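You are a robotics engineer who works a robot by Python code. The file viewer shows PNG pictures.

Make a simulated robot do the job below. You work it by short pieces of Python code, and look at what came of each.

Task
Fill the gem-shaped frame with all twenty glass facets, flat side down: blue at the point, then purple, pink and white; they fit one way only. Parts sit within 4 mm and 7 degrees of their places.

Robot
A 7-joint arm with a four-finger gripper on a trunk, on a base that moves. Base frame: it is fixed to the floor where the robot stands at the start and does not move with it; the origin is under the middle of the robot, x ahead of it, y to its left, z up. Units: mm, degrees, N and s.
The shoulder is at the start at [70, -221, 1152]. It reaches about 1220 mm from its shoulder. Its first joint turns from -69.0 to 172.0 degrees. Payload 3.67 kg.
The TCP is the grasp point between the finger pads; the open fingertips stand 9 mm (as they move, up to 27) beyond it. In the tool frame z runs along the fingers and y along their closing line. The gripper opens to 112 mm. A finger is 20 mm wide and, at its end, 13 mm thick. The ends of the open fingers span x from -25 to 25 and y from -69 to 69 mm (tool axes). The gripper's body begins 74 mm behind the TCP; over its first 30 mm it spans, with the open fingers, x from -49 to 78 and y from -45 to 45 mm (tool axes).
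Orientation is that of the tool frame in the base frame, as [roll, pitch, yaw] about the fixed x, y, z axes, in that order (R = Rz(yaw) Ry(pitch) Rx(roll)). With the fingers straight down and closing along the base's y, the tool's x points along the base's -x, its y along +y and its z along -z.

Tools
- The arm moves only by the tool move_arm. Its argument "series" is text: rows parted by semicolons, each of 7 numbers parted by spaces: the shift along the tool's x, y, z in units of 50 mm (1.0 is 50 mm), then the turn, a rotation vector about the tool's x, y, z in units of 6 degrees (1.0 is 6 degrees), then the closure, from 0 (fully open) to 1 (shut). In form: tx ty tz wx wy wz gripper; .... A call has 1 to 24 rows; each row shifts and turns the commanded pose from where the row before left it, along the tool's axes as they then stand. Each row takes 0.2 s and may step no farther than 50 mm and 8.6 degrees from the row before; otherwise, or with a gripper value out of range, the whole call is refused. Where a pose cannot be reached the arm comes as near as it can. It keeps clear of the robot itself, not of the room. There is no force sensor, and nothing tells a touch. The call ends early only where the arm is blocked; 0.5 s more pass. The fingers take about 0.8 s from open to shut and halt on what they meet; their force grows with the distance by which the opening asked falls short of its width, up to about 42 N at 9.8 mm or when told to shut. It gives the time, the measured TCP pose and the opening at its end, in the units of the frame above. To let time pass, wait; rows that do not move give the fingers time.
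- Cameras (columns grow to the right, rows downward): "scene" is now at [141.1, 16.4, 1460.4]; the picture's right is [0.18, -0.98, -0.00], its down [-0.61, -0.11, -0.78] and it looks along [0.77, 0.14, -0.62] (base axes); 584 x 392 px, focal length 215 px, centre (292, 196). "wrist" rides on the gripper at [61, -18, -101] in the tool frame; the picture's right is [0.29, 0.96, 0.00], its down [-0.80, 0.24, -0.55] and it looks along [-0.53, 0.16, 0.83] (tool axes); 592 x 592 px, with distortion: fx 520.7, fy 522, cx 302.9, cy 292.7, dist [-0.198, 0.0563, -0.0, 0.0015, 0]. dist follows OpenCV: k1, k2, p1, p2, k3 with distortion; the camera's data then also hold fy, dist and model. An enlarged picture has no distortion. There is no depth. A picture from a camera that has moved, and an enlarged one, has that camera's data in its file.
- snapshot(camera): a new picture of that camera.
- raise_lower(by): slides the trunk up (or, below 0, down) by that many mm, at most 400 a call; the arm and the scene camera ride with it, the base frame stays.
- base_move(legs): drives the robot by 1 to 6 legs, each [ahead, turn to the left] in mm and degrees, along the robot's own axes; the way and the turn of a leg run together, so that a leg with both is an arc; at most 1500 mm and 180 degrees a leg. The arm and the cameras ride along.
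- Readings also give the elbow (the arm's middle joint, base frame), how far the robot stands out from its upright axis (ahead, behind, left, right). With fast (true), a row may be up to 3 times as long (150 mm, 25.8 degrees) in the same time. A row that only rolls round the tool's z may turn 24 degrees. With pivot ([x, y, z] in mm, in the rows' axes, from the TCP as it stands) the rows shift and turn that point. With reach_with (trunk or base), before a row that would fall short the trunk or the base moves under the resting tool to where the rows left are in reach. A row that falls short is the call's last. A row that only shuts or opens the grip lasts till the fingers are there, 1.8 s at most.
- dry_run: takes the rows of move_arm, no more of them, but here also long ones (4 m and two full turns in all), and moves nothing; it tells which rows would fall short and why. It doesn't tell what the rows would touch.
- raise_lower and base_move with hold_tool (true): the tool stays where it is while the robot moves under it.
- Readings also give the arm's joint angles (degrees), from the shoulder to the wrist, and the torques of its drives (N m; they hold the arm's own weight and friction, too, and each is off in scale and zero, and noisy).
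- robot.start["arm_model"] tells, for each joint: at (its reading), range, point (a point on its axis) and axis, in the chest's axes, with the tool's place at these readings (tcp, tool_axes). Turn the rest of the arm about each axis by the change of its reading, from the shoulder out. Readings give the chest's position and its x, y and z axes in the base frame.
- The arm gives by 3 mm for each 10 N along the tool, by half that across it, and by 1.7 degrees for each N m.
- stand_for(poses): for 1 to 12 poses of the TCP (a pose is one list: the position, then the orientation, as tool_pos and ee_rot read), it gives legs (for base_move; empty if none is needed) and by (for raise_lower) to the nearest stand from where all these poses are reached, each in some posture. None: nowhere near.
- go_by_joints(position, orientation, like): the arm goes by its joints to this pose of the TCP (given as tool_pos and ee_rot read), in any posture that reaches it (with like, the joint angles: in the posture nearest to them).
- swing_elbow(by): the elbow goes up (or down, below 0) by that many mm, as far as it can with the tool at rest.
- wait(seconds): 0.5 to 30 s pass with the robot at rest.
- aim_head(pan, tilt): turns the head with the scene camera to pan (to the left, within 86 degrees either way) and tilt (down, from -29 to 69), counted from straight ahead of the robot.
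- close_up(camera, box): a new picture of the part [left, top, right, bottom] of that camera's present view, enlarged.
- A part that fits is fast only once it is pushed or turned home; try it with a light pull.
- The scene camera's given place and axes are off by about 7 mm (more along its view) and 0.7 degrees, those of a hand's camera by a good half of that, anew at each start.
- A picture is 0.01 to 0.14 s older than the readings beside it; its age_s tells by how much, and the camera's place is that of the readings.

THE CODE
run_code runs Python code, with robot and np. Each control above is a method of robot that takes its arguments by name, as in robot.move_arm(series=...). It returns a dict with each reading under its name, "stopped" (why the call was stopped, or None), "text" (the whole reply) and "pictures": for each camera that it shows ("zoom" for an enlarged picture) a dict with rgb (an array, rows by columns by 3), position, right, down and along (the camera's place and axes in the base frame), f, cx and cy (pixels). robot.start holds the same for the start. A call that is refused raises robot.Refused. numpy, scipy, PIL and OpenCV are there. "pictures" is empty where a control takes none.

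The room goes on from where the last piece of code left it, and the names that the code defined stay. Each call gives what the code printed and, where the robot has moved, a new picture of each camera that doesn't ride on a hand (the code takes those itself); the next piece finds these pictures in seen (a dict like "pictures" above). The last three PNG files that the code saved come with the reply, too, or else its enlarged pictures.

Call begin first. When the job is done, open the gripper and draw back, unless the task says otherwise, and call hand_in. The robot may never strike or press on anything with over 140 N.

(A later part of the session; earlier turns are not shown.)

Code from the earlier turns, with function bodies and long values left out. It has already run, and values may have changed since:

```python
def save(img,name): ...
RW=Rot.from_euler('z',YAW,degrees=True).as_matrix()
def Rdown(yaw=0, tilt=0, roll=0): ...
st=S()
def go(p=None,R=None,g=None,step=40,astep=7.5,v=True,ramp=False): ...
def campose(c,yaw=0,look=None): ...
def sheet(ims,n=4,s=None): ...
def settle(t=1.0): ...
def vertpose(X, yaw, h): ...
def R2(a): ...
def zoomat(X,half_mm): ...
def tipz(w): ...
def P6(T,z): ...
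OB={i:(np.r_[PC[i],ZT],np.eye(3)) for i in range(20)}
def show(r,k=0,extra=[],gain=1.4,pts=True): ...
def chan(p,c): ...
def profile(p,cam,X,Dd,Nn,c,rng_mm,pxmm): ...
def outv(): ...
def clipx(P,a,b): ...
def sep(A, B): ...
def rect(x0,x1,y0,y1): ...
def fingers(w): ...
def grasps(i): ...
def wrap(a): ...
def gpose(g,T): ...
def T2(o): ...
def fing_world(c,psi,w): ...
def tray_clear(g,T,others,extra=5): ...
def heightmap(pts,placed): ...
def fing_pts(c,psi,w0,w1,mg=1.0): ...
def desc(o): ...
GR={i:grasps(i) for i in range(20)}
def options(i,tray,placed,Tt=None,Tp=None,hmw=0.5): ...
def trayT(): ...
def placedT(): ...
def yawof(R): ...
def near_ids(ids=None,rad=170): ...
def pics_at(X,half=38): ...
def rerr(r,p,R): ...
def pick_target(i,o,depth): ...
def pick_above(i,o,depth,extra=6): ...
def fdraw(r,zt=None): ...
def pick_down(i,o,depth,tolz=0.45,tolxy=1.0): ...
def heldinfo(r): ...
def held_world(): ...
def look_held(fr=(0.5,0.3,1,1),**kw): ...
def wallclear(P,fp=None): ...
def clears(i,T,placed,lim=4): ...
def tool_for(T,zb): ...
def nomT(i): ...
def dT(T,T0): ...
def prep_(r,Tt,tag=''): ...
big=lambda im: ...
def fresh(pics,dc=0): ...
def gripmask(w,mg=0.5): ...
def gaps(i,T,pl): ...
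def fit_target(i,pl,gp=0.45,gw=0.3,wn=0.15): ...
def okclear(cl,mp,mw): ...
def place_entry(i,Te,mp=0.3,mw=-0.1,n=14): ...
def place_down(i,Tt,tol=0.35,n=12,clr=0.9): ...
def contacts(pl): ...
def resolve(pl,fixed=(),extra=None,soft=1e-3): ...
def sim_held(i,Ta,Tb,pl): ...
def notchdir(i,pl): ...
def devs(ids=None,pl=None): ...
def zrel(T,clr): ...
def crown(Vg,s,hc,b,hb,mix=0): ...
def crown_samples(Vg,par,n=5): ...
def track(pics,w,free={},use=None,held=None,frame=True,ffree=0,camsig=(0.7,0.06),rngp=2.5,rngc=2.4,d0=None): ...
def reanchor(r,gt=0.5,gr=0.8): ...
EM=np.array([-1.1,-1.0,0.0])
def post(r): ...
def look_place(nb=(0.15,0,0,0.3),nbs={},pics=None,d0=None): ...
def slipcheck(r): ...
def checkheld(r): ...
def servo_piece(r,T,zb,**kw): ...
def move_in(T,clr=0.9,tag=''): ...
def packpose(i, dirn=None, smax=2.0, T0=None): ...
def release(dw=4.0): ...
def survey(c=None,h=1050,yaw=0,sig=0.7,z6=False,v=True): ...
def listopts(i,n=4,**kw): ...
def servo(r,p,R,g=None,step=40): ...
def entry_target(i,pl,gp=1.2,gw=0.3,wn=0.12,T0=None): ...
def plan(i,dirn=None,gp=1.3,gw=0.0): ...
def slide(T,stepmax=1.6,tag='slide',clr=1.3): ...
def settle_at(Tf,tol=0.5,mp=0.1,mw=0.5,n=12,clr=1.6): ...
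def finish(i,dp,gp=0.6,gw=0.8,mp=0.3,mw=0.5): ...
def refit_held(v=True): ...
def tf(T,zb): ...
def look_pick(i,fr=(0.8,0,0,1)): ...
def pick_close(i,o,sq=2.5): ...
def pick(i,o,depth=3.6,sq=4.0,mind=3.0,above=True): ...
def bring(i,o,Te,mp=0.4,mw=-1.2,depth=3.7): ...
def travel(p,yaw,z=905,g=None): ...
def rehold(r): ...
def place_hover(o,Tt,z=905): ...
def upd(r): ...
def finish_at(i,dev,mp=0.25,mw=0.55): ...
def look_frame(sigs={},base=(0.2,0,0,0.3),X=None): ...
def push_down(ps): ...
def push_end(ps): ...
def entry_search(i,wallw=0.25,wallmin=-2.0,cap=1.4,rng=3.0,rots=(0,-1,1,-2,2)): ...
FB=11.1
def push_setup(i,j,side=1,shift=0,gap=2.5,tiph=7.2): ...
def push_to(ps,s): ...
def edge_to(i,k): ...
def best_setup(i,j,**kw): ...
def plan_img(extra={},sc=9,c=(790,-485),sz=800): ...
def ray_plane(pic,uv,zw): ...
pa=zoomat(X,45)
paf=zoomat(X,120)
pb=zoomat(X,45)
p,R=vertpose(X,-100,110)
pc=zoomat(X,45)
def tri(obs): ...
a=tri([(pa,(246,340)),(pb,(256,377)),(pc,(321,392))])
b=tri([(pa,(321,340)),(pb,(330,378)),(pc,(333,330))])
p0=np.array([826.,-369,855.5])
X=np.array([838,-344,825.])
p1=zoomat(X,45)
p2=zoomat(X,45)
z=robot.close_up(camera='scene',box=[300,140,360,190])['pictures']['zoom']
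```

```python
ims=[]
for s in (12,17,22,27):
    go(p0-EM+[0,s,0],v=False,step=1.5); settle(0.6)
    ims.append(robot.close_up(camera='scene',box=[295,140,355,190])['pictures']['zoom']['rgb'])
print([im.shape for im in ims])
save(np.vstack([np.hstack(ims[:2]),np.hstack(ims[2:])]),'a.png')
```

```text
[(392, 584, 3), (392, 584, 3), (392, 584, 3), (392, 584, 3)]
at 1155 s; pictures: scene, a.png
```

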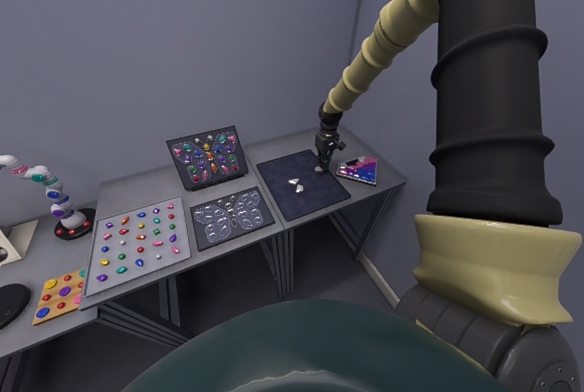

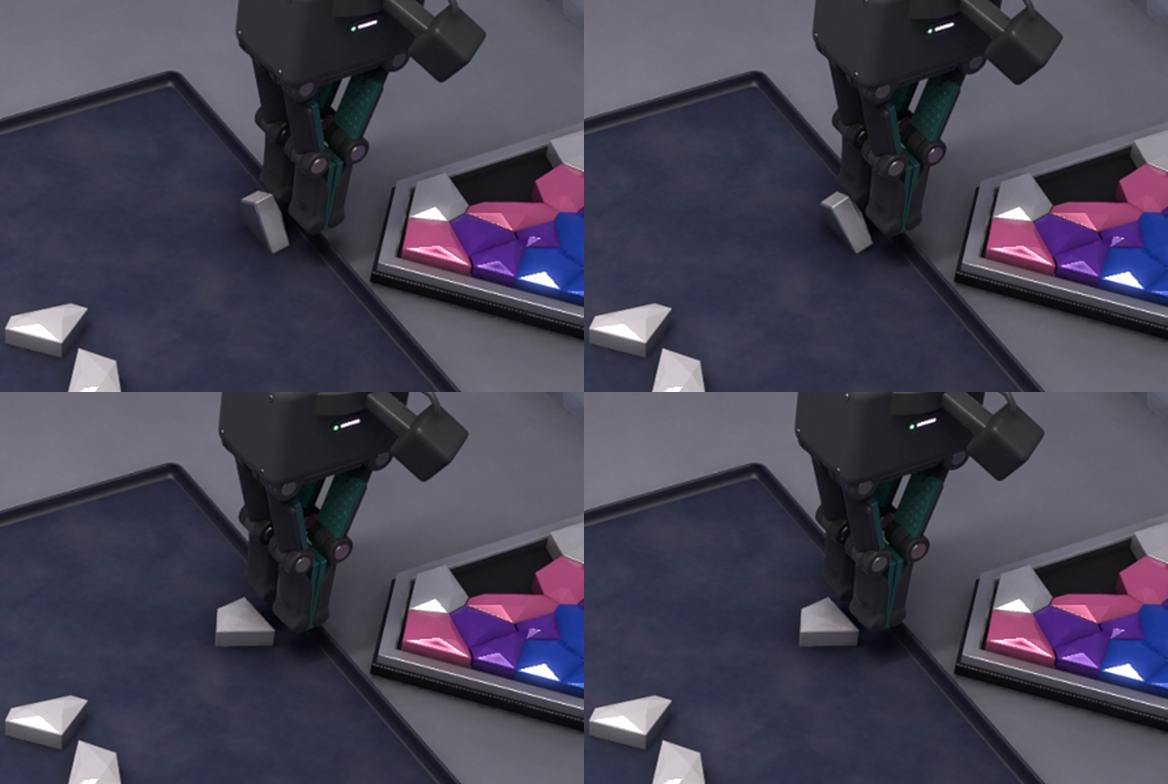

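```python
go([st.p[0],st.p[1],900],v=False,step=15)
X=np.array([842,-328,815.])
p,R=campose([X[0],X[1],1030],0)
travel([p[0],p[1],max(p[2],905)],-16,g=0); go(p,R,g=0,v=False); settle(0.8)
OB[18]=P6(np.array([842.1,-327.6,np.radians(106.5)]),807.31)
pa=zoomat(X,40)
for rep_ in range(3):
    r=track([pa],112,free={18:(3,0,0,5)},use=[18],frame=False,rngp=6 if rep_==0 else 3); OB[18]=P6(T2(r.ob[18]),807.31); print(T2(OB[18]),r.q)
save(show(r,0),'a.png')
print(trayT())
oo=listopts(18,8)
for g in GR[18]: print({k:(np.round(v,1) if not isinstance(v,(bool,int)) else v) for k,v in g.items()}) if len(GR[18])<40 else None
print(len(GR[18]))
```

```text
[ 840.95 -327.85    1.88] {18: (45, 1.0, 33)}
[ 840.89 -327.86    1.88] {18: (45, 1.0, 33)}
[ 840.88 -327.86    1.88] {18: (45, 1.0, 33)}
{6: array([ 769.78, -197.83,    0.  ]), 10: array([ 817.64, -195.39,    0.  ]), 18: array([ 840.88, -327.86,    1.88])}
0 j1 w29.8 t[-7.  -3.5] q2.60 mg14.4 pad5.4 va82 span32 cl50.0 hm14.4 psi-117 pick1 v-490
1 j0 w29.4 t[-6.    3.39] q2.61 mg14.3 pad5.2 va84 span33 cl50.0 hm14.4 psi-53 pick65 v-489
2 j3 w32.8 t[20.    3.04] q1.72 mg4.2 pad5.8 va64 span18 cl50.0 hm14.4 psi-150 pick-31 v-470
3 j2 w32.6 t[-10.   -2.8] q1.49 mg3.0 pad5.6 va64 span17 cl50.0 hm14.4 psi-22 pick96 v-483
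170
at 1160 s; pictures: scene, a.png
```

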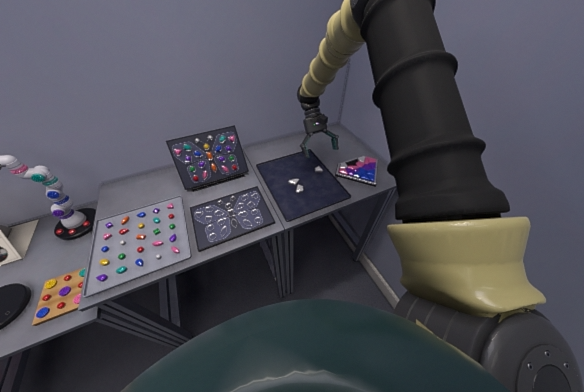

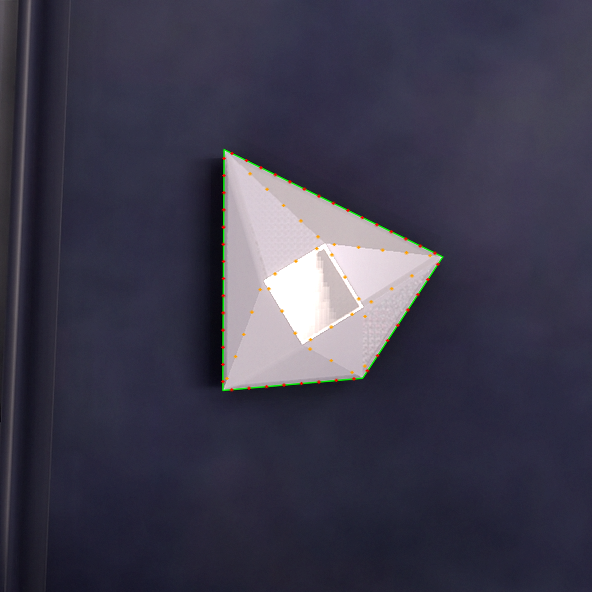

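```python
for o in options(18,trayT(),placedT()):
    if o['j']==1 and abs(o['psi']+117)<3: print(desc(o))
```

```text
j1 w29.8 t[-7.  -3.5] q2.60 mg14.4 pad5.4 va82 span32 cl50.0 hm14.4 psi-117 pick1 v-490
j1 w29.8 t[-6.  -3.5] q2.53 mg14.4 pad4.4 va82 span32 cl50.0 hm14.4 psi-117 pick1 v-489
j1 w29.8 t[-14.   -3.5] q2.48 mg7.6 pad7.6 va82 span20 cl50.0 hm14.4 psi-117 pick1 v-496
j1 w29.8 t[-13.   -3.5] q2.48 mg8.6 pad8.6 va82 span20 cl50.0 hm14.4 psi-117 pick1 v-495
j1 w29.8 t[-12.   -3.5] q2.48 mg9.6 pad9.6 va82 span20 cl50.0 hm14.4 psi-117 pick1 v-494
j1 w29.8 t[-11.   -3.5] q2.48 mg9.4 pad9.4 va82 span20 cl50.0 hm14.4 psi-117 pick1 v-493
j1 w29.8 t[-10.   -3.5] q2.48 mg8.4 pad8.4 va82 span20 cl50.0 hm14.4 psi-117 pick1 v-492
j1 w29.8 t[-9.  -3.5] q2.48 mg7.4 pad7.4 va82 span20 cl50.0 hm14.4 psi-117 pick1 v-492
j1 w29.8 t[16.  -3.5] q2.48 mg7.6 pad7.6 va82 span20 cl50.0 hm14.4 psi-117 pick1 v-469
j1 w29.8 t[17.  -3.5] q2.48 mg8.6 pad8.6 va82 span20 cl50.0 hm14.4 psi-117 pick1 v-469
j1 w29.8 t[18.  -3.5] q2.48 mg9.6 pad9.6 va82 span20 cl50.0 hm14.4 psi-117 pick1 v-468
j1 w29.8 t[19.  -3.5] q2.48 mg9.4 pad9.4 va82 span20 cl50.0 hm14.4 psi-117 pick1 v-467
j1 w29.8 t[20.  -3.5] q2.48 mg8.4 pad8.4 va82 span20 cl50.0 hm14.4 psi-117 pick1 v-466
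j1 w29.8 t[-15.   -3.5] q2.43 mg6.6 pad6.6 va82 span20 cl50.0 hm14.4 psi-117 pick1 v-497
j1 w29.8 t[15.  -3.5] q2.43 mg6.6 pad6.6 va82 span20 cl50.0 hm14.4 psi-117 pick1 v-470
j1 w29.8 t[-5.  -3.5] q2.41 mg14.4 pad3.4 va82 span32 cl50.0 hm14.4 psi-117 pick1 v-488
j1 w29.8 t[-8.  -3.5] q2.40 mg6.4 pad6.4 va82 span20 cl50.0 hm14.4 psi-117 pick1 v-491
j1 w29.8 t[-16.   -3.5] q2.29 mg5.6 pad5.6 va82 span20 cl50.0 hm14.4 psi-117 pick1 v-498
j1 w29.8 t[14.  -3.5] q2.29 mg5.6 pad5.6 va82 span20 cl50.0 hm14.4 psi-117 pick1 v-471
j1 w29.8 t[-17.   -3.5] q2.10 mg4.6 pad4.6 va82 span20 cl50.0 hm14.4 psi-117 pick1 v-499
j1 w29.8 t[13.  -3.5] q2.10 mg4.6 pad4.6 va82 span20 cl50.0 hm14.4 psi-117 pick1 v-472
j1 w29.8 t[-18.   -3.5] q1.84 mg3.6 pad3.6 va82 span20 cl50.0 hm14.4 psi-117 pick1 v-500
j1 w29.8 t[12.  -3.5] q1.84 mg3.6 pad3.6 va82 span20 cl50.0 hm14.4 psi-117 pick1 v-473
j1 w29.8 t[-19.   -3.5] q1.57 mg2.6 pad2.6 va82 span20 cl50.0 hm14.4 psi-117 pick1 v-500
j1 w29.8 t[11.  -3.5] q1.57 mg2.6 pad2.6 va82 span20 cl50.0 hm14.4 psi-117 pick1 v-474
at 1160 s; pictures: none, as the robot has not moved
```

```python
i=18
o=[o for o in options(18,trayT(),placedT()) if o['j']==1 and abs(o['psi']+117)<3 and abs(o['t'][0]+13)<0.1][0]; print(desc(o))
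r=pick(i,o,4.8,mind=4.3)
for k in range(2):
    settle(2.0); r=look_held(fr=(0.5,0.05,0.5,1),frame=False,use=[]); print(heldinfo(r),st.last['width'])
save(show(r,0),'a.png')
```

```text
j1 w29.8 t[-13.   -3.5] q2.48 mg8.6 pad8.6 va82 span20 cl50.0 hm14.4 psi-117 pick1 v-495
above [ 0.03  1.93 11.85] [0.36 0.4  0.53] (16, 1.0, 34) 35.8
down 2 [-0.2  0.6 -0.1] [-0.34  0.22  0.04]
closed w 29.5 of 29.8 held t[12.92 -3.22 32.38] depth 4.41 tilt [ 0.26 -0.28] q(14, 1.0, 31) moved [0.21 0.15 0.  ]
lifted held t[12.91 -3.22 32.38] depth 4.41 tilt [ 0.28 -0.25] q(14, 0.86, 29) 29.5
held t[12.89 -3.25 32.38] depth 4.41 tilt [ 0.36 -0.13] q(14, 0.86, 29) 29.5
held t[12.9  -3.25 32.38] depth 4.41 tilt [ 0.34 -0.14] q(14, 0.86, 30) 29.5
at 1176 s; pictures: scene, a.png
```

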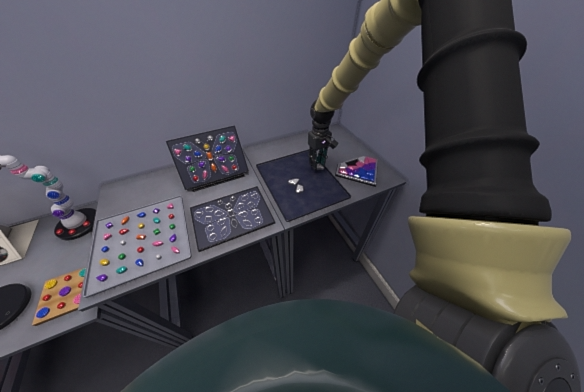

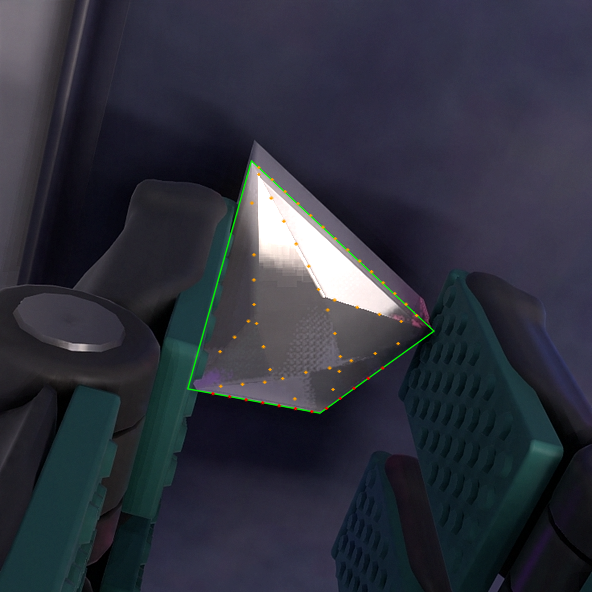

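```python
def carry(i,o,Te,z=868,step=8,astep=2.5):
    p,R=tool_for(Te,32); yaw=o['psi']+wrap(yawof(R)-o['psi'])
    go([st.p[0],st.p[1],z],v=False,step=5)
    y0=st.yaw+wrap(yawof(st.R)-st.yaw); n=int(max(1,np.ceil(abs(yaw-y0)/50)))
    for k in range(1,n+1):
        go(None,Rdown(y0+(yaw-y0)*k/n),v=False,astep=astep); el=RW.T@np.array(st.last['elbow'])
        if el[1]<-430: print('elbow out',el); st.last=robot.swing_elbow(by=80)
    st.yaw=yaw; settle(0.6); r=look_held(fr=(0.5,0.05,0.5,1),frame=False,use=[]); print('turned',heldinfo(r),st.last['width'])
    if abs(st.last['width']-st.r1.w)>0.35 or np.linalg.norm(r.held[1]-st.held[1])>0.5: raise RuntimeError('moved in turn')
    a=st.p.copy(); b=np.r_[p[:2],z]; n=int(np.ceil(np.linalg.norm(b-a)/90))
    for k in range(1,n+1):
        go(a+(b-a)*k/n,v=False,step=step)
        if abs(st.last['width']-st.r1.w)>0.35: raise RuntimeError('moved in carry %s'%st.last['width'])
Te=nomT(18)+[0.2,0.7,0]
carry(18,o,Te)
place_hover(o,Te,z=868); r=place_entry(i,Te,0.8,-2); rr_=move_in(r.T,clr=1.4,tag='down')
save(show(rr_,0),'a.png')
```

```text
turned held t[12.92 -3.25 32.38] depth 4.41 tilt [ 0.33 -0.14] q(14, 1.0, 35) 29.5
slip [ 0.   -0.04 -0.01] (14, 1.0, 36)
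low dT [0.9  0.33 0.26] zb 19.50 tip-hm 11.45 {5: 3.18, 3: 2.17} q (14, 1.0, 35) (101, 1.0, 0) slip [ 0.   -0.01  0.  ] w 29.5 tq 43.3
entry0 dT [-0.11 -0.55  0.28] zb 12.17 tip-hm 4.12 {5: 2.67, 3: 0.83} q (14, 1.0, 36) (90, 0.88, 0) slip [ 0. -0.  0.] w 29.5 tq 43.4
down dev [0.79 0.7  0.77] err [0.7  0.54] zb 9.1 clr 1.1 {5: 2.95, 3: 1.41} e [ 5.02  0.23 -1.18] yaw 0.11 {4: (-0.6, 0.0, 0.1), 9: (-0.7, -0.1, -0.0), 16: (-1.1, 0.4, 0.1), 15: (-1.3, -0.0, -0.0), 14: (-1.3, -0.5, 0.0), 11: (-1.3, -0.6, -0.0), 5: (-2.2, 0.5, -0.2), 3: (-1.8, 0.6, 0.5)}
at 1200 s; pictures: scene, a.png
```

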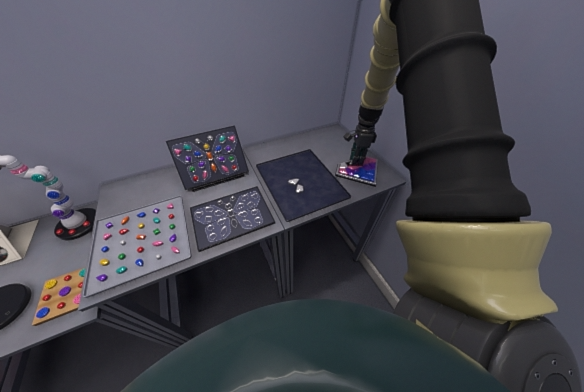

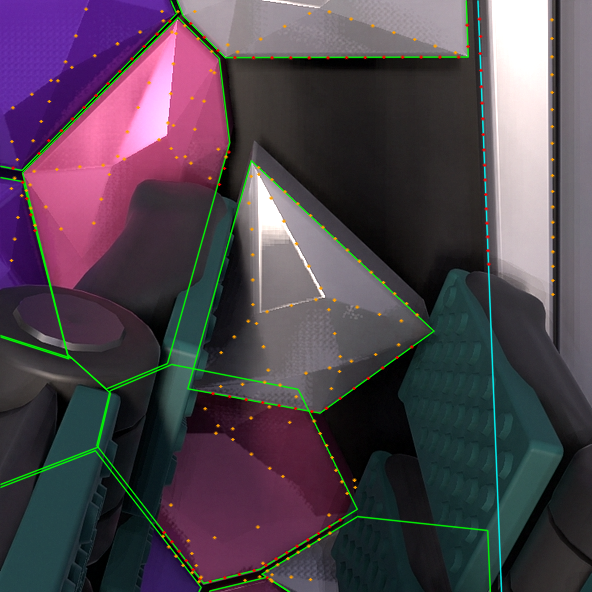

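```python
slide(nomT(18)+[-1.6,0.7,0],clr=1.6)
r3,rs=finish_at(18,(-1.7,0.7),mp=0.35,mw=0.55)
save(sheet([show(rr_,0),show(r3,0),rs.full['rgb']],3),'a.png')
```

```text
slide dev [-1.1   0.63  0.79] err [-0.29 -0.07] zb 9.9 clr 1.9 {5: 1.27, 3: 0.69} e [ 4.63 -0.07 -0.82] yaw 0.09 {5: (-2.3, 0.3, -0.1), 3: (-1.8, 0.6, 0.5)}
slide dev [-0.88  0.68  0.26] err [ 0.72 -0.02] zb 9.2 clr 1.1 {5: 1.57, 3: 0.86} e [ 5.38 -0.2  -1.31] yaw 0.04 {5: (-2.3, 0.3, -0.2), 3: (-1.8, 0.6, 0.5)}
aim0 dev [-1.59  0.39  0.26] err [ 0.11 -0.31] zb 9.4 clr 1.4 {5: 1.08, 3: 0.37} e [ 5.06 -0.52 -1.38] yaw 0.03 {5: (-2.3, 0.3, -0.2), 3: (-1.8, 0.6, 0.5), 17: (-0.8, -0.9, -0.3)}
at release [-1.59  0.39  0.26] {5: 1.08, 3: 0.37} zb 9.4
released: moved [0.99 0.81 1.06] z 0.04 tilt [0.03 0.04] (16, 1.0, 36) tool moved [-0.74 -0.15  0.33]
frame shift [ 0.24 -0.43] -0.34
{4: (-0.9, 0.3, 0.3), 9: (-1.0, 0.2, 0.1), 16: (-1.5, 0.9, 0.1), 15: (-1.6, -0.0, 0.4), 14: (-1.5, -0.4, 0.1), 1: (-1.8, 0.1, 0.1), 0: (-1.4, 0.7, -0.1), 12: (-1.8, -0.6, 0.2), 13: (-1.5, -1.3, 0.1), 7: (-1.9, 0.2, 0.2), 11: (-1.5, -0.5, 0.2), 5: (-2.0, 0.8, 0.1), 3: (-1.8, 0.5, 0.5), 8: (-0.6, -0.0, -0.1), 17: (-1.2, -0.5, -0.3), 2: (-2.4, 0.0, -0.3), 19: (-1.7, -0.1, -0.7), 18: (-0.5, 1.3, 1.3)} {2: (30, 0.93, 48), 19: (32, 1.0, 47), 18: (23, 1.0, 20)}
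18 {5: 1.36, 3: 1.69}
at 1215 s; pictures: scene, a.png
```

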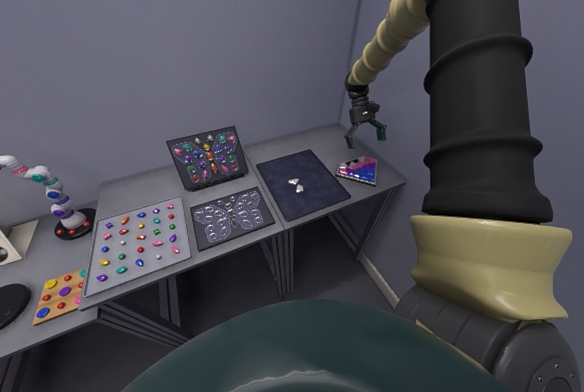

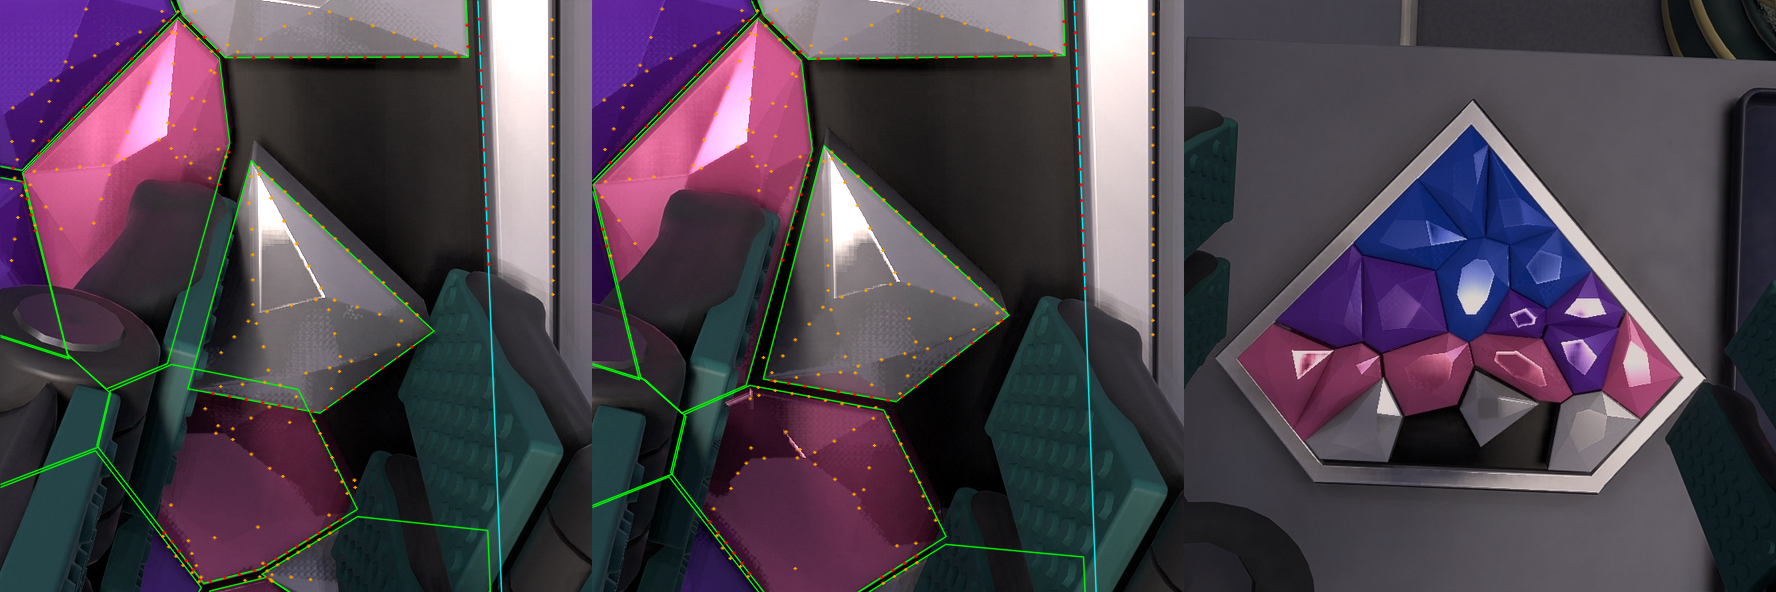

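```python
j=edge_to(18,10); print(j)
for sh in (-18,-20,-22):
    for side in (1,-1): ps=push_setup(18,j,side,shift=sh,gap=2.0)
```

```text
0
psi -234 c [ 826.84 -479.1 ] n [0.81 0.59] {19: -3.2, 18: 0.9}
psi -54 c [ 826.84 -479.1 ] n [0.81 0.59] {19: -3.6, 18: 0.9}
psi -234 c [ 828.03 -480.71] n [0.81 0.59] {19: -1.8, 18: 0.8}
psi -54 c [ 828.03 -480.71] n [0.81 0.59] {19: -2.3, 18: 0.8}
psi -234 c [ 829.21 -482.32] n [0.81 0.59] {19: 0.0, 18: 0.8}
psi -54 c [ 829.21 -482.32] n [0.81 0.59] {19: -0.6, 18: 0.8}
at 1215 s; pictures: none, as the robot has not moved
```

```python
ps=push_setup(18,0,-1,shift=-26.5,gap=1.8)
r=push_down(ps)
for s in (2.2,3.4): r=push_to(ps,s)
save(show(r,0),'a.png')
```

```text
psi -54 c [ 831.72 -486.06] n [0.81 0.59] {19: 3.9, 18: 0.6}
down [ 0.73  0.94 11.85] tip 19.1
down [ 0.57 -0.68 10.11] tip 17.3
down [-1.48  0.51  3.93] tip 11.1
down [1.04 0.04 0.26] tip 7.5
s 2.3 tip 7.1 face gap 0.24 {18: (-0.5, 1.3, 1.2)} {5: 1.31, 3: 1.67} (20, 1.0, 33) e [ 4.34  2.12 -0.48]
s 3.0 tip 7.6 face gap -0.19 {18: (-0.7, 1.2, 1.0)} {5: 1.24, 3: 1.57} (21, 1.0, 32) e [ 4.77  1.97 -0.11]
at 1227 s; pictures: scene, a.png
```

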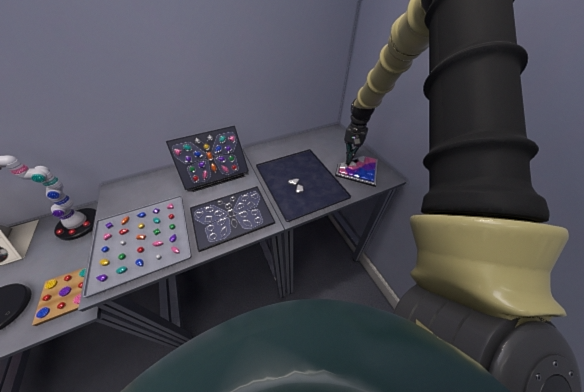

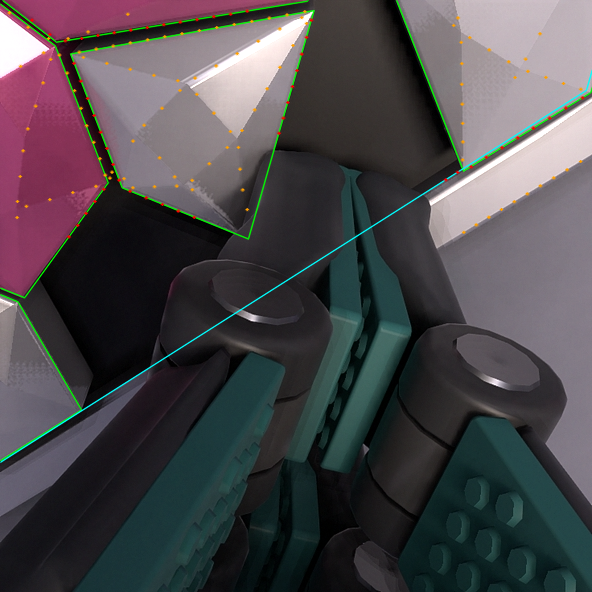

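```python
for s in (4.2,4.9): r=push_to(ps,s)
save(show(r,0),'a.png')
```

```text
s 4.6 tip 7.3 face gap 0.09 {18: (-2.1, 0.2, -0.0)} {5: 0.71, 3: 0.22} (20, 1.0, 29) e [ 4.15  1.6  -0.01]
s 4.6 tip 7.3 face gap 0.12 {18: (-2.1, 0.2, -0.0)} {5: 0.68, 3: 0.21} (20, 1.0, 31) e [4.23 1.75 0.09]
at 1229 s; pictures: scene, a.png
```

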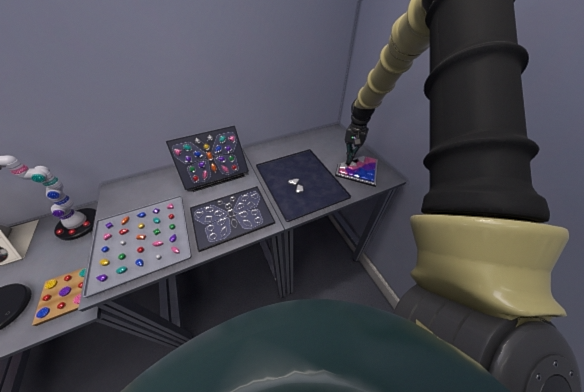

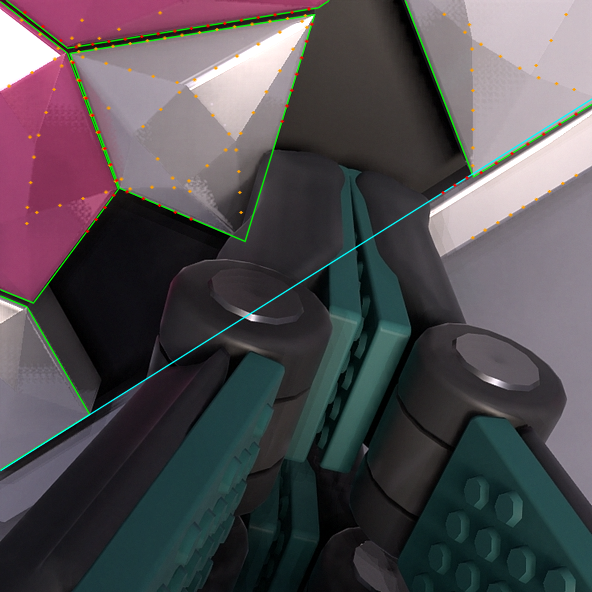

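```python
push_end(ps); rs=survey(v=False); print(devs())
from scipy.optimize import minimize
def maxmin(i,pl,T0=None,wadd=0.0):
    T0=nomT(i) if T0 is None else T0
    f=lambda x:-min(g+(wadd if k=='w' else 0) for k,g in gaps(i,T0+[x[0],x[1],np.radians(x[2])],pl))+0.01*abs(x[2])
    b=min((minimize(f,x0,method='Nelder-Mead',options=dict(initial_simplex=np.vstack([x0,x0+0.5*np.eye(3)]),xatol=0.02,fatol=0.005)) for x0 in (np.array([-1,0,0.]),np.array([-0.5,0.3,0.3]))),key=lambda r:r.fun)
    T=T0+[b.x[0],b.x[1],np.radians(b.x[2])]; return T,-b.fun
pl=placedT()
for first,last,ds in ((6,10,[(-1,0),(-1.2,-0.4),(-1.5,-0.2),(-0.8,-0.8)]),(10,6,[(-1,-0.4),(-1.5,-0.3),(-2,-0.2)])):
    for d in ds:
        T=nomT(first)+[d[0],d[1],0]; p2=dict(pl); p2[first]=T; Tl,m=maxmin(last,p2)
        print(first,d,clears(first,T,pl),'| last',last,dT(Tl,nomT(last)),round(m,2),clears(last,Tl,p2))
for k in (6,10):
    T,m=maxmin(k,pl); print(k,dT(T,nomT(k)),m,clears(k,T,pl))
print(clears(19,pl[19],pl,3),clears(2,pl[2],pl,3.5))
save(rs.full['rgb'],'a.png')
```

```text
frame shift [ 0.28 -0.24] -0.38
{4: (-0.9, 0.3, 0.2), 9: (-0.9, 0.2, 0.1), 16: (-1.5, 0.9, 0.1), 15: (-1.6, -0.0, 0.5), 14: (-1.4, -0.4, 0.1), 1: (-1.7, 0.1, 0.1), 0: (-1.3, 0.7, -0.1), 12: (-1.8, -0.3, 0.1), 13: (-1.5, -1.3, 0.1), 7: (-2.0, 0.3, 0.3), 11: (-1.4, -0.5, 0.3), 5: (-2.0, 0.9, 0.1), 3: (-1.8, 0.6, 0.5), 8: (-0.5, -0.0, -0.1), 17: (-1.1, -0.4, -0.3), 2: (-2.4, 0.0, -0.3), 19: (-1.6, -0.1, -0.7), 18: (-2.1, 0.3, 0.0)}
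6 (-1, 0) {3: 1.18, 2: 0.94, 18: 1.45, 'w2': 1.38} | last 10 [-1.96 -0.15 -0.12] 0.49 {5: 0.8, 19: 0.49, 18: 0.49, 6: 0.49, 'w2': 2.35}
6 (-1.2, -0.4) {3: 0.89, 2: 0.5, 18: 1.71, 'w2': 1.57} | last 10 [-1.59 -0.38 -0.12] 0.65 {5: 1.19, 19: 0.66, 18: 0.66, 6: 0.65, 'w2': 1.98}
6 (-1.5, -0.2) {3: 0.65, 2: 0.61, 18: 1.39, 'w2': 1.88} | last 10 [-1.78 -0.27 -0.12] 0.57 {5: 0.99, 19: 0.57, 18: 0.58, 6: 0.57, 'w2': 2.17}
6 (-0.8, -0.8) {3: 1.19, 2: 0.24, 18: 2.25, 'w2': 1.16} | last 10 [-1.2  -0.61 -0.14] 0.82 {5: 1.59, 19: 0.83, 18: 0.83, 6: 0.82, 'w2': 1.58}
10 (-1, -0.4) {5: 1.75, 19: 0.56, 18: 1.15, 'w2': 1.37} | last 6 [-0.4  -0.45 -0.19] 0.7 {3: 1.62, 2: 0.71, 18: 2.11, 10: 0.71, 'w2': 0.71}
10 (-1.5, -0.3) {5: 1.25, 19: 0.54, 18: 0.8, 'w2': 1.87} | last 6 [-0.44 -0.39 -0.18] 0.75 {3: 1.6, 2: 0.75, 18: 2.04, 10: 0.75, 'w2': 0.76}
10 (-2, -0.2) {5: 0.74, 19: 0.52, 18: 0.46, 'w2': 2.37} | last 6 [-0.45 -0.33 -0.06] 0.79 {3: 1.63, 2: 0.79, 18: 2.0, 10: 0.79, 'w2': 0.8}
6 [-0.88  0.29  0.03] 1.2587087146525 {3: 1.38, 2: 1.26, 18: 1.26, 'w2': 1.26}
10 [-0.68 -0.97 -0.05] 1.056030942836716 {5: 2.13, 19: 1.08, 18: 1.06, 'w2': 1.06}
{7: 0.77, 11: 0.17, 5: 0.3, 'w2': 2.09, 'w3': 1.41} {3: 0.67, 17: 0.01, 'w1': 1.92, 'w2': 2.79}
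at 1238 s; pictures: scene, a.png
```

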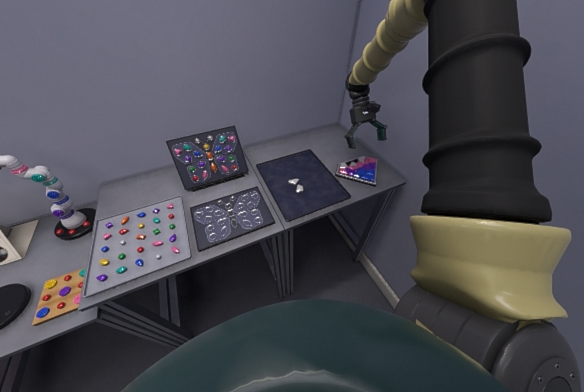

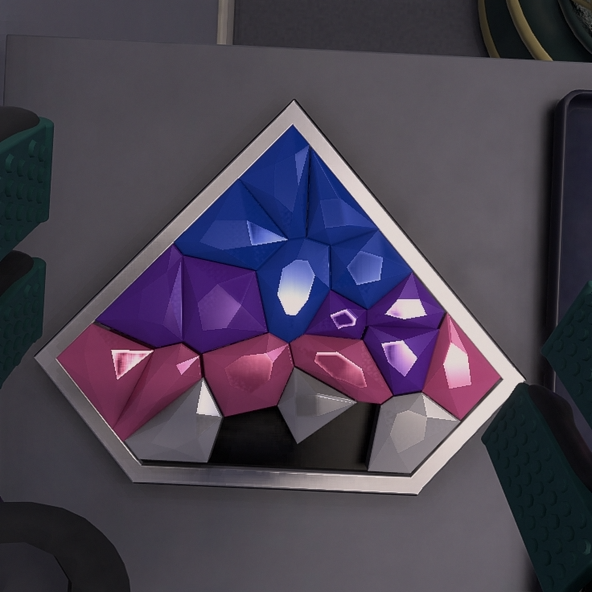

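```python
i=6; oo=listopts(6); o=oo[0]
Te=nomT(6)+[-0.6,0.5,0]; print(clears(6,Te,placedT()))
r=pick(i,o,4.5,mind=4.1)
settle(1.5); r=look_held(fr=(0.5,0.05,0.5,1),frame=False,use=[]); print(heldinfo(r),st.last['width']); im0=show(r,0)
carry(i,o,Te)
place_hover(o,Te,z=868); r=place_entry(i,Te,0.7,-2); rr_=move_in(r.T,clr=1.4,tag='down')
save(sheet([im0,show(rr_,0)],2),'a.png')
```

```text
0 j4 w37.9 t[ 9.   -2.25] q2.44 mg10.0 pad10.0 va88 span20 cl9.4 hm14.4 psi-16 pick38 v-502
1 j0 w27.2 t[20.    2.39] q2.31 mg6.1 pad6.1 va105 span20 cl17.9 hm14.4 psi-90 pick-36 v-486
{3: 1.69, 2: 1.54, 18: 1.21, 'w2': 0.99}
above [-2.13 -0.27 12.07] [0.13 0.23 0.46] (21, 1.0, 33) 44.0
down 2 [ 0.28 -0.19  0.33] [0.05 0.29 0.42]
closed w 37.9 of 37.9 held t[-9.25 -2.03 32.09] depth 4.30 tilt [0.13 0.29] q(18, 1.0, 36) moved [-1.15  0.44  0.  ]
lifted held t[-9.25 -2.03 32.08] depth 4.30 tilt [0.17 0.28] q(18, 0.94, 41) 37.9
held t[-9.26 -2.02 32.08] depth 4.30 tilt [0.26 0.29] q(18, 0.94, 40) 37.9
turned held t[-9.27 -2.05 32.08] depth 4.30 tilt [0.31 0.32] q(18, 0.72, 45) 37.9
slip [ 0.02 -0.01  0.06] (18, 0.0, 48)
low dT [-0.29  0.52  0.2 ] zb 17.90 tip-hm 10.13 {3: 1.48, 2: 1.95, 18: 0.63, 'w2': 1.23} q (18, 0.56, 46) (37, 0.81, 0) slip [ 0. -0.  0.] w 37.9 tq 40.2
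entry1 dT [-0.17  0.37  0.19] zb 12.06 tip-hm 4.27 {3: 1.55, 2: 1.84, 18: 0.84, 'w2': 1.11} q (18, 0.67, 45) (28, 0.93, 0) slip [ 0. -0.  0.] w 37.9 tq 39.8
down dev [-0.48  2.51  0.71] err [0.3  1.64] zb 9.1 clr 1.3 {3: 2.27, 2: 3.47, 18: -0.08, 'w2': 0.66} e [4.78 1.15 0.64] yaw -0.08 {4: (-0.6, 0.0, 0.2), 9: (-0.7, -0.1, -0.0), 16: (-1.1, 0.5, 0.2), 15: (-1.3, 0.1, 0.0), 14: (-1.3, -0.5, 0.0), 12: (-1.7, -0.6, 0.3), 13: (-1.4, -1.2, 0.6), 11: (-1.3, -0.7, -0.0), 3: (-1.8, 0.7, 0.6), 2: (-2.4, 0.0, -0.3), 18: (-2.3, 0.6, 0.8)}
at 1275 s; pictures: scene, a.png
```

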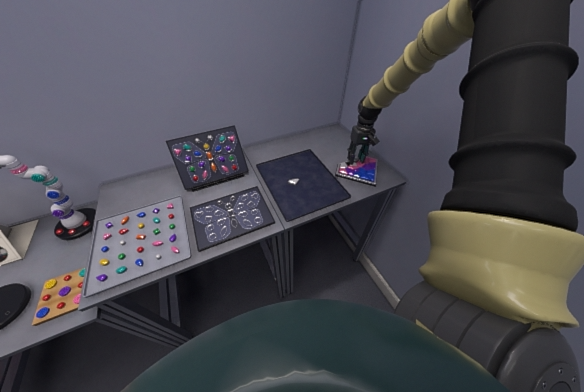

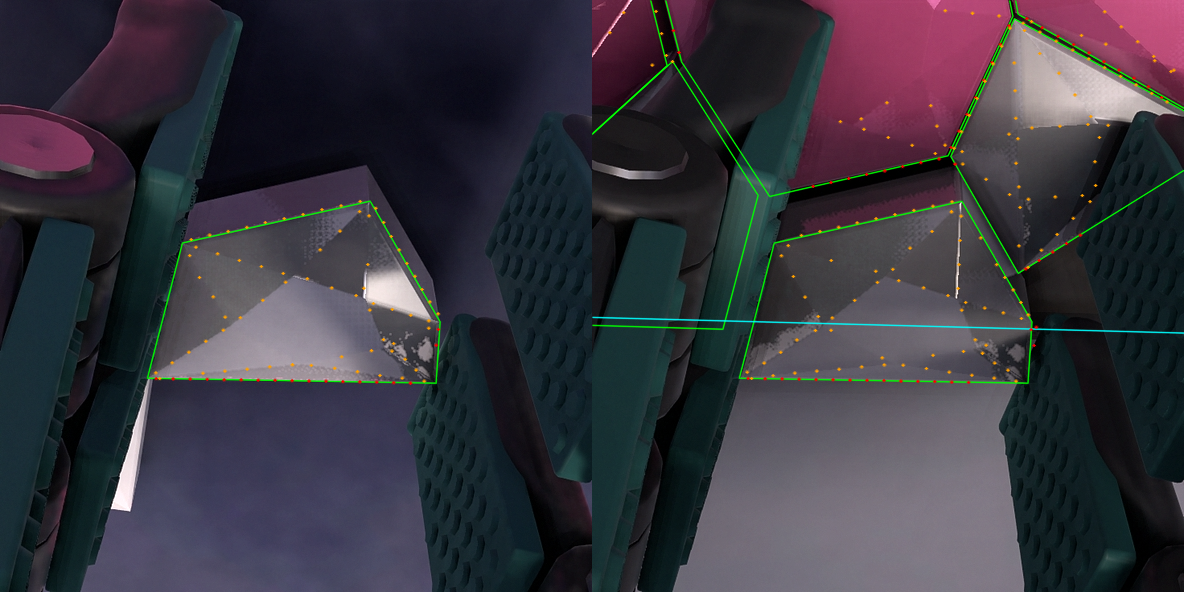

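```python
r=slide(nomT(6)+[-0.8,-1.4,0],clr=1.5,stepmax=1.5)
print(devs())
save(show(r,0),'a.png')
```

```text
slide dev [-0.05  1.45  0.68] err [0.55 0.44] zb 9.3 clr 1.6 {3: 2.41, 2: 2.6, 18: 1.04, 'w2': 0.23} e [5.2  1.12 0.74] yaw -0.06 {3: (-1.8, 0.8, 0.7), 2: (-2.4, 0.0, -0.3), 18: (-2.2, 0.6, 0.7)}
slide dev [-0.71  0.25  0.68] err [-0.28  0.24] zb 9.3 clr 1.5 {3: 1.42, 2: 1.24, 18: 1.78, 'w2': 0.86} e [4.63 0.97 0.68] yaw -0.03 {3: (-1.7, 0.8, 0.5), 2: (-2.4, 0.0, -0.3), 18: (-2.3, 0.6, 0.8)}
slide dev [-0.5  -0.45  0.68] err [0.29 0.8 ] zb 9.3 clr 1.6 {3: 1.46, 2: 0.64, 18: 2.47, 'w2': 0.64} e [4.86 1.42 0.74] yaw 0.09 {3: (-1.7, 0.8, 0.6), 2: (-2.4, 0.0, -0.3), 18: (-2.2, 0.6, 0.7)}
slide dev [-0.23 -1.17  0.21] err [0.57 0.23] zb 8.7 clr 1.0 {3: 1.53, 2: 0.0, 18: 3.14, 'w2': 0.52} e [5.3  1.3  0.18] yaw -0.02 {3: (-1.8, 0.8, 0.7), 2: (-2.4, 0.0, -0.3), 18: (-2.2, 0.6, 0.7)}
{4: (-0.6, 0.0, 0.2), 9: (-0.7, -0.1, -0.0), 16: (-1.1, 0.5, 0.2), 15: (-1.3, 0.1, 0.0), 14: (-1.3, -0.5, 0.0), 1: (-1.7, 0.1, 0.1), 0: (-1.3, 0.7, -0.1), 12: (-1.6, -0.4, 0.2), 13: (-1.4, -1.2, 0.6), 7: (-2.0, 0.3, 0.3), 11: (-1.3, -0.7, -0.0), 5: (-1.9, 0.8, -0.2), 3: (-1.8, 0.8, 0.7), 8: (-0.5, -0.0, -0.1), 17: (-1.1, -0.5, -0.1), 2: (-2.4, 0.0, -0.3), 19: (-1.6, -0.1, -0.7), 18: (-2.2, 0.6, 0.7)}
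at 1280 s; pictures: scene, a.png
```

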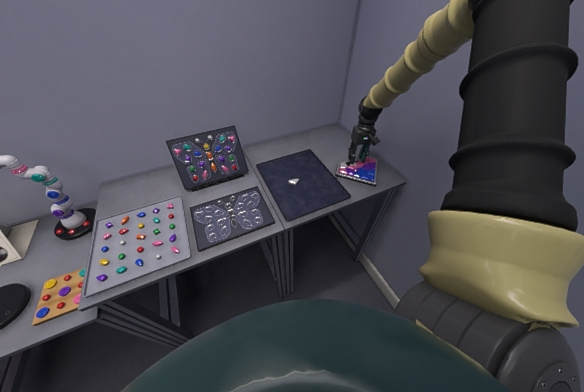

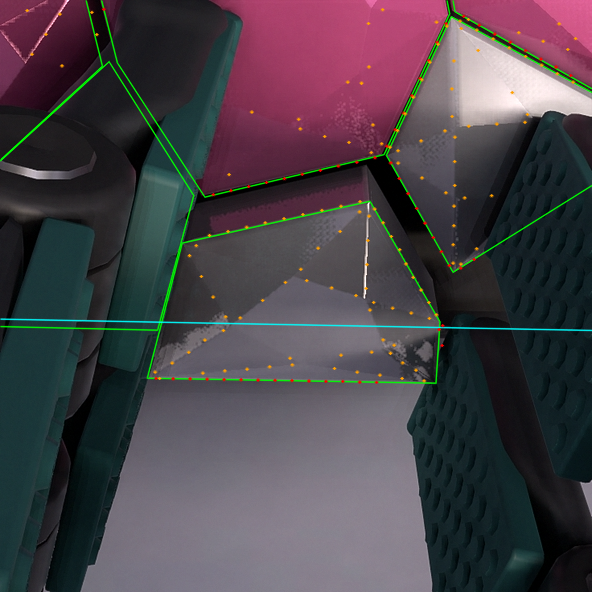

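```python
r3,rs=finish_at(6,(-0.8,-0.45),mp=0.35,mw=0.7)
save(sheet([show(r3,0),rs.full['rgb']],2),'a.png')
```

```text
aim0 dev [-1.41 -0.02  0.19] err [-0.61  0.43] zb 9.9 clr 2.2 {3: 0.71, 2: 0.77, 18: 1.55, 'w2': 1.73} e [4.48 1.5  0.83] yaw -0.07 {3: (-1.7, 0.8, 0.4), 2: (-2.4, 0.0, -0.3), 18: (-2.2, 0.6, 0.8)}
aim1 dev [-1.13 -0.74  0.2 ] err [-0.33 -0.29] zb 9.0 clr 1.3 {3: 0.76, 2: 0.16, 18: 2.31, 'w2': 1.43} e [4.18 0.91 0.4 ] yaw -0.07 {3: (-1.7, 0.8, 0.5), 2: (-2.4, 0.0, -0.3), 18: (-2.2, 0.6, 0.7)}
aim2 dev [-0.47 -0.45  0.2 ] err [0.33 0.  ] zb 9.2 clr 1.5 {3: 1.48, 2: 0.63, 18: 2.39, 'w2': 0.77} e [4.55 0.78 0.3 ] yaw 0.01 {3: (-1.7, 0.8, 0.5), 2: (-2.4, 0.0, -0.3), 18: (-2.2, 0.6, 0.7)}
at release [-0.47 -0.45  0.2 ] {3: 1.48, 2: 0.63, 18: 2.39, 'w2': 0.77} zb 9.2
released: moved [-1.58 -0.25 -0.22] z -0.08 tilt [ 0.14 -0.  ] (21, 1.0, 39) tool moved [ 0.19  0.38 -0.56]
frame shift [0.36 0.2 ] -0.33
{4: (-0.9, 0.3, 0.3), 9: (-1.0, 0.2, 0.1), 16: (-1.5, 0.9, 0.1), 15: (-1.6, -0.0, 0.4), 14: (-1.4, -0.4, 0.1), 1: (-1.7, 0.1, 0.1), 0: (-1.3, 0.7, -0.1), 12: (-1.7, -0.5, -0.1), 13: (-1.4, -1.3, 0.1), 7: (-1.8, 0.2, 0.3), 11: (-1.4, -0.5, 0.2), 5: (-2.0, 0.8, -0.0), 3: (-1.9, 0.4, -0.0), 8: (-0.6, -0.0, -0.1), 17: (-1.2, -0.4, -0.2), 2: (-2.3, -0.2, -0.3), 19: (-1.6, -0.2, -0.8), 18: (-2.3, 0.6, 0.7), 6: (-2.2, -0.6, -0.1)} {19: (32, 1.0, 45), 18: (23, 1.0, 17), 6: (30, 1.0, 33)}
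6 {3: 0.12, 2: 0.19, 18: 1.67, 'w2': 2.54}
at 1292 s; pictures: scene, a.png
```

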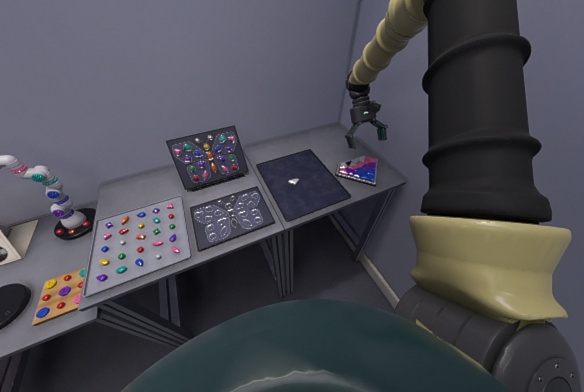

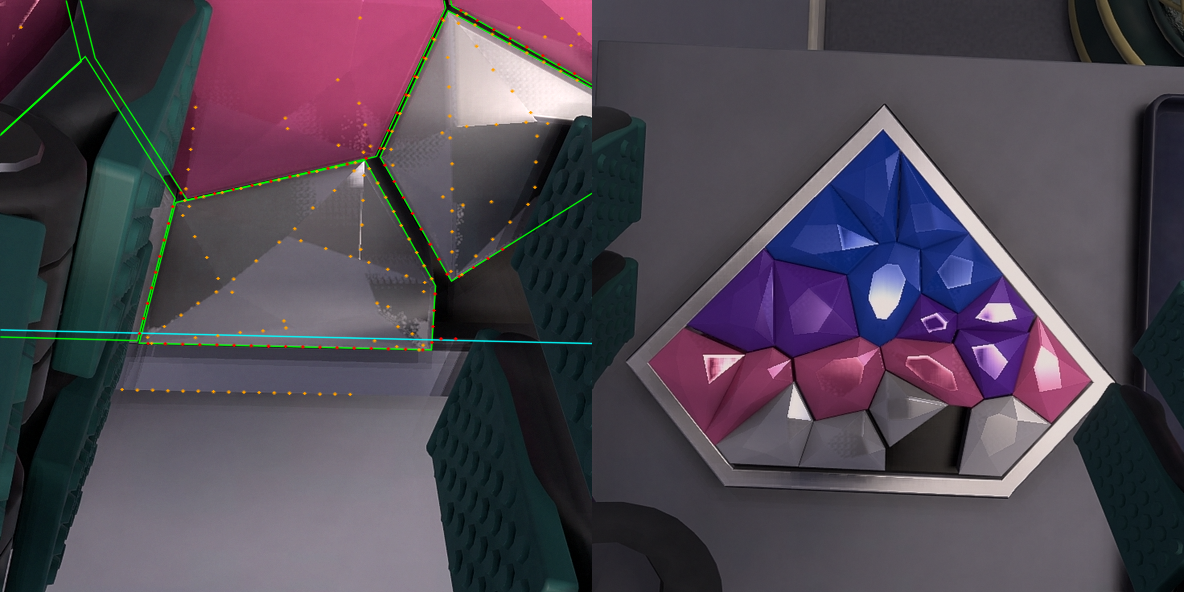

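```python
pl=placedT()
T,m=maxmin(10,pl); print(dT(T,nomT(10)),m,clears(10,T,pl))
for d in [(-0.8,0.8,0),(-1.0,0.6,0)]:
    p2=dict(pl); p2[19]=nomT(19)+[d[0],d[1],0]; T,m=maxmin(10,p2); print(d,clears(19,p2[19],p2),dT(T,nomT(10)),m,clears(10,T,p2))
oo=listopts(10,6)
print(edge_to(19,10),edge_to(6,10))
for sh in (-20,-24,20,24):
    for side in (1,-1): ps=push_setup(19,edge_to(19,10),side,shift=sh,gap=1.5)
save(plan_img({10:maxmin(10,pl)[0]},c=nomT(10)[:2]),'a.png')
```

```text
[-1.11 -0.54 -0.23] 0.7228677912934057 {5: 1.68, 19: 0.73, 18: 0.76, 6: 0.73, 'w2': 1.47}
(-0.8, 0.8, 0) {7: 1.68, 11: 0.41, 5: 1.54, 'w2': 1.29, 'w3': 0.33} [-1.04  0.12  0.27] 1.3238989853970988 {5: 1.57, 19: 1.33, 18: 1.34, 6: 1.41, 'w2': 1.33}
(-1.0, 0.6, 0) {7: 1.44, 11: 0.36, 5: 1.26, 'w2': 1.48, 'w3': 0.61} [-0.95 -0.02  0.12] 1.2533202972261757 {5: 1.7, 19: 1.26, 18: 1.28, 6: 1.25, 'w2': 1.29}
0 j1 w30.4 t[-4.    2.56] q2.55 mg5.7 pad5.7 va139 span32 cl50.0 hm14.4 psi-90 pick43 v-471
1 j4 w27.6 t[-10.    -3.63] q2.78 mg13.4 pad6.6 va98 span33 cl50.0 hm14.4 psi-53 pick81 v-473
2 j3 w31.8 t[-9.    2.19] q0.10 mg3.7 pad5.6 va91 span9 cl50.0 hm14.4 psi-93 pick40 v-476
3 1
psi -9 c [ 787.83 -462.  ] n [-0.16 -0.99] {12: -3.4, 13: 4.4, 7: -11.5, 5: -17.4, 19: 0.4, 18: -11.6}
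psi -189 c [ 787.83 -462.  ] n [-0.16 -0.99] {12: -2.8, 13: 5.0, 7: -11.1, 5: -18.0, 19: 0.4, 18: -11.2}
psi -9 c [ 783.89 -461.36] n [-0.16 -0.99] {14: 7.8, 12: -7.4, 13: 0.4, 7: -12.8, 5: -13.4, 19: 0.5, 18: -14.4}
psi -189 c [ 783.89 -461.36] n [-0.16 -0.99] {12: -6.8, 13: 1.0, 7: -12.8, 5: -14.0, 19: 0.5, 18: -14.0}
psi -9 c [ 827.32 -468.39] n [-0.16 -0.99] {19: 0.3, 18: -4.7, 6: 7.2}
psi -189 c [ 827.32 -468.39] n [-0.16 -0.99] {19: 0.3, 18: -4.3, 6: 7.2}
psi -9 c [ 831.27 -469.03] n [-0.16 -0.99] {19: 0.3, 18: -1.9, 6: 7.2}
psi -189 c [ 831.27 -469.03] n [-0.16 -0.99] {19: 0.3, 18: -1.5, 6: 7.2}
at 1292 s; pictures: a.png
```

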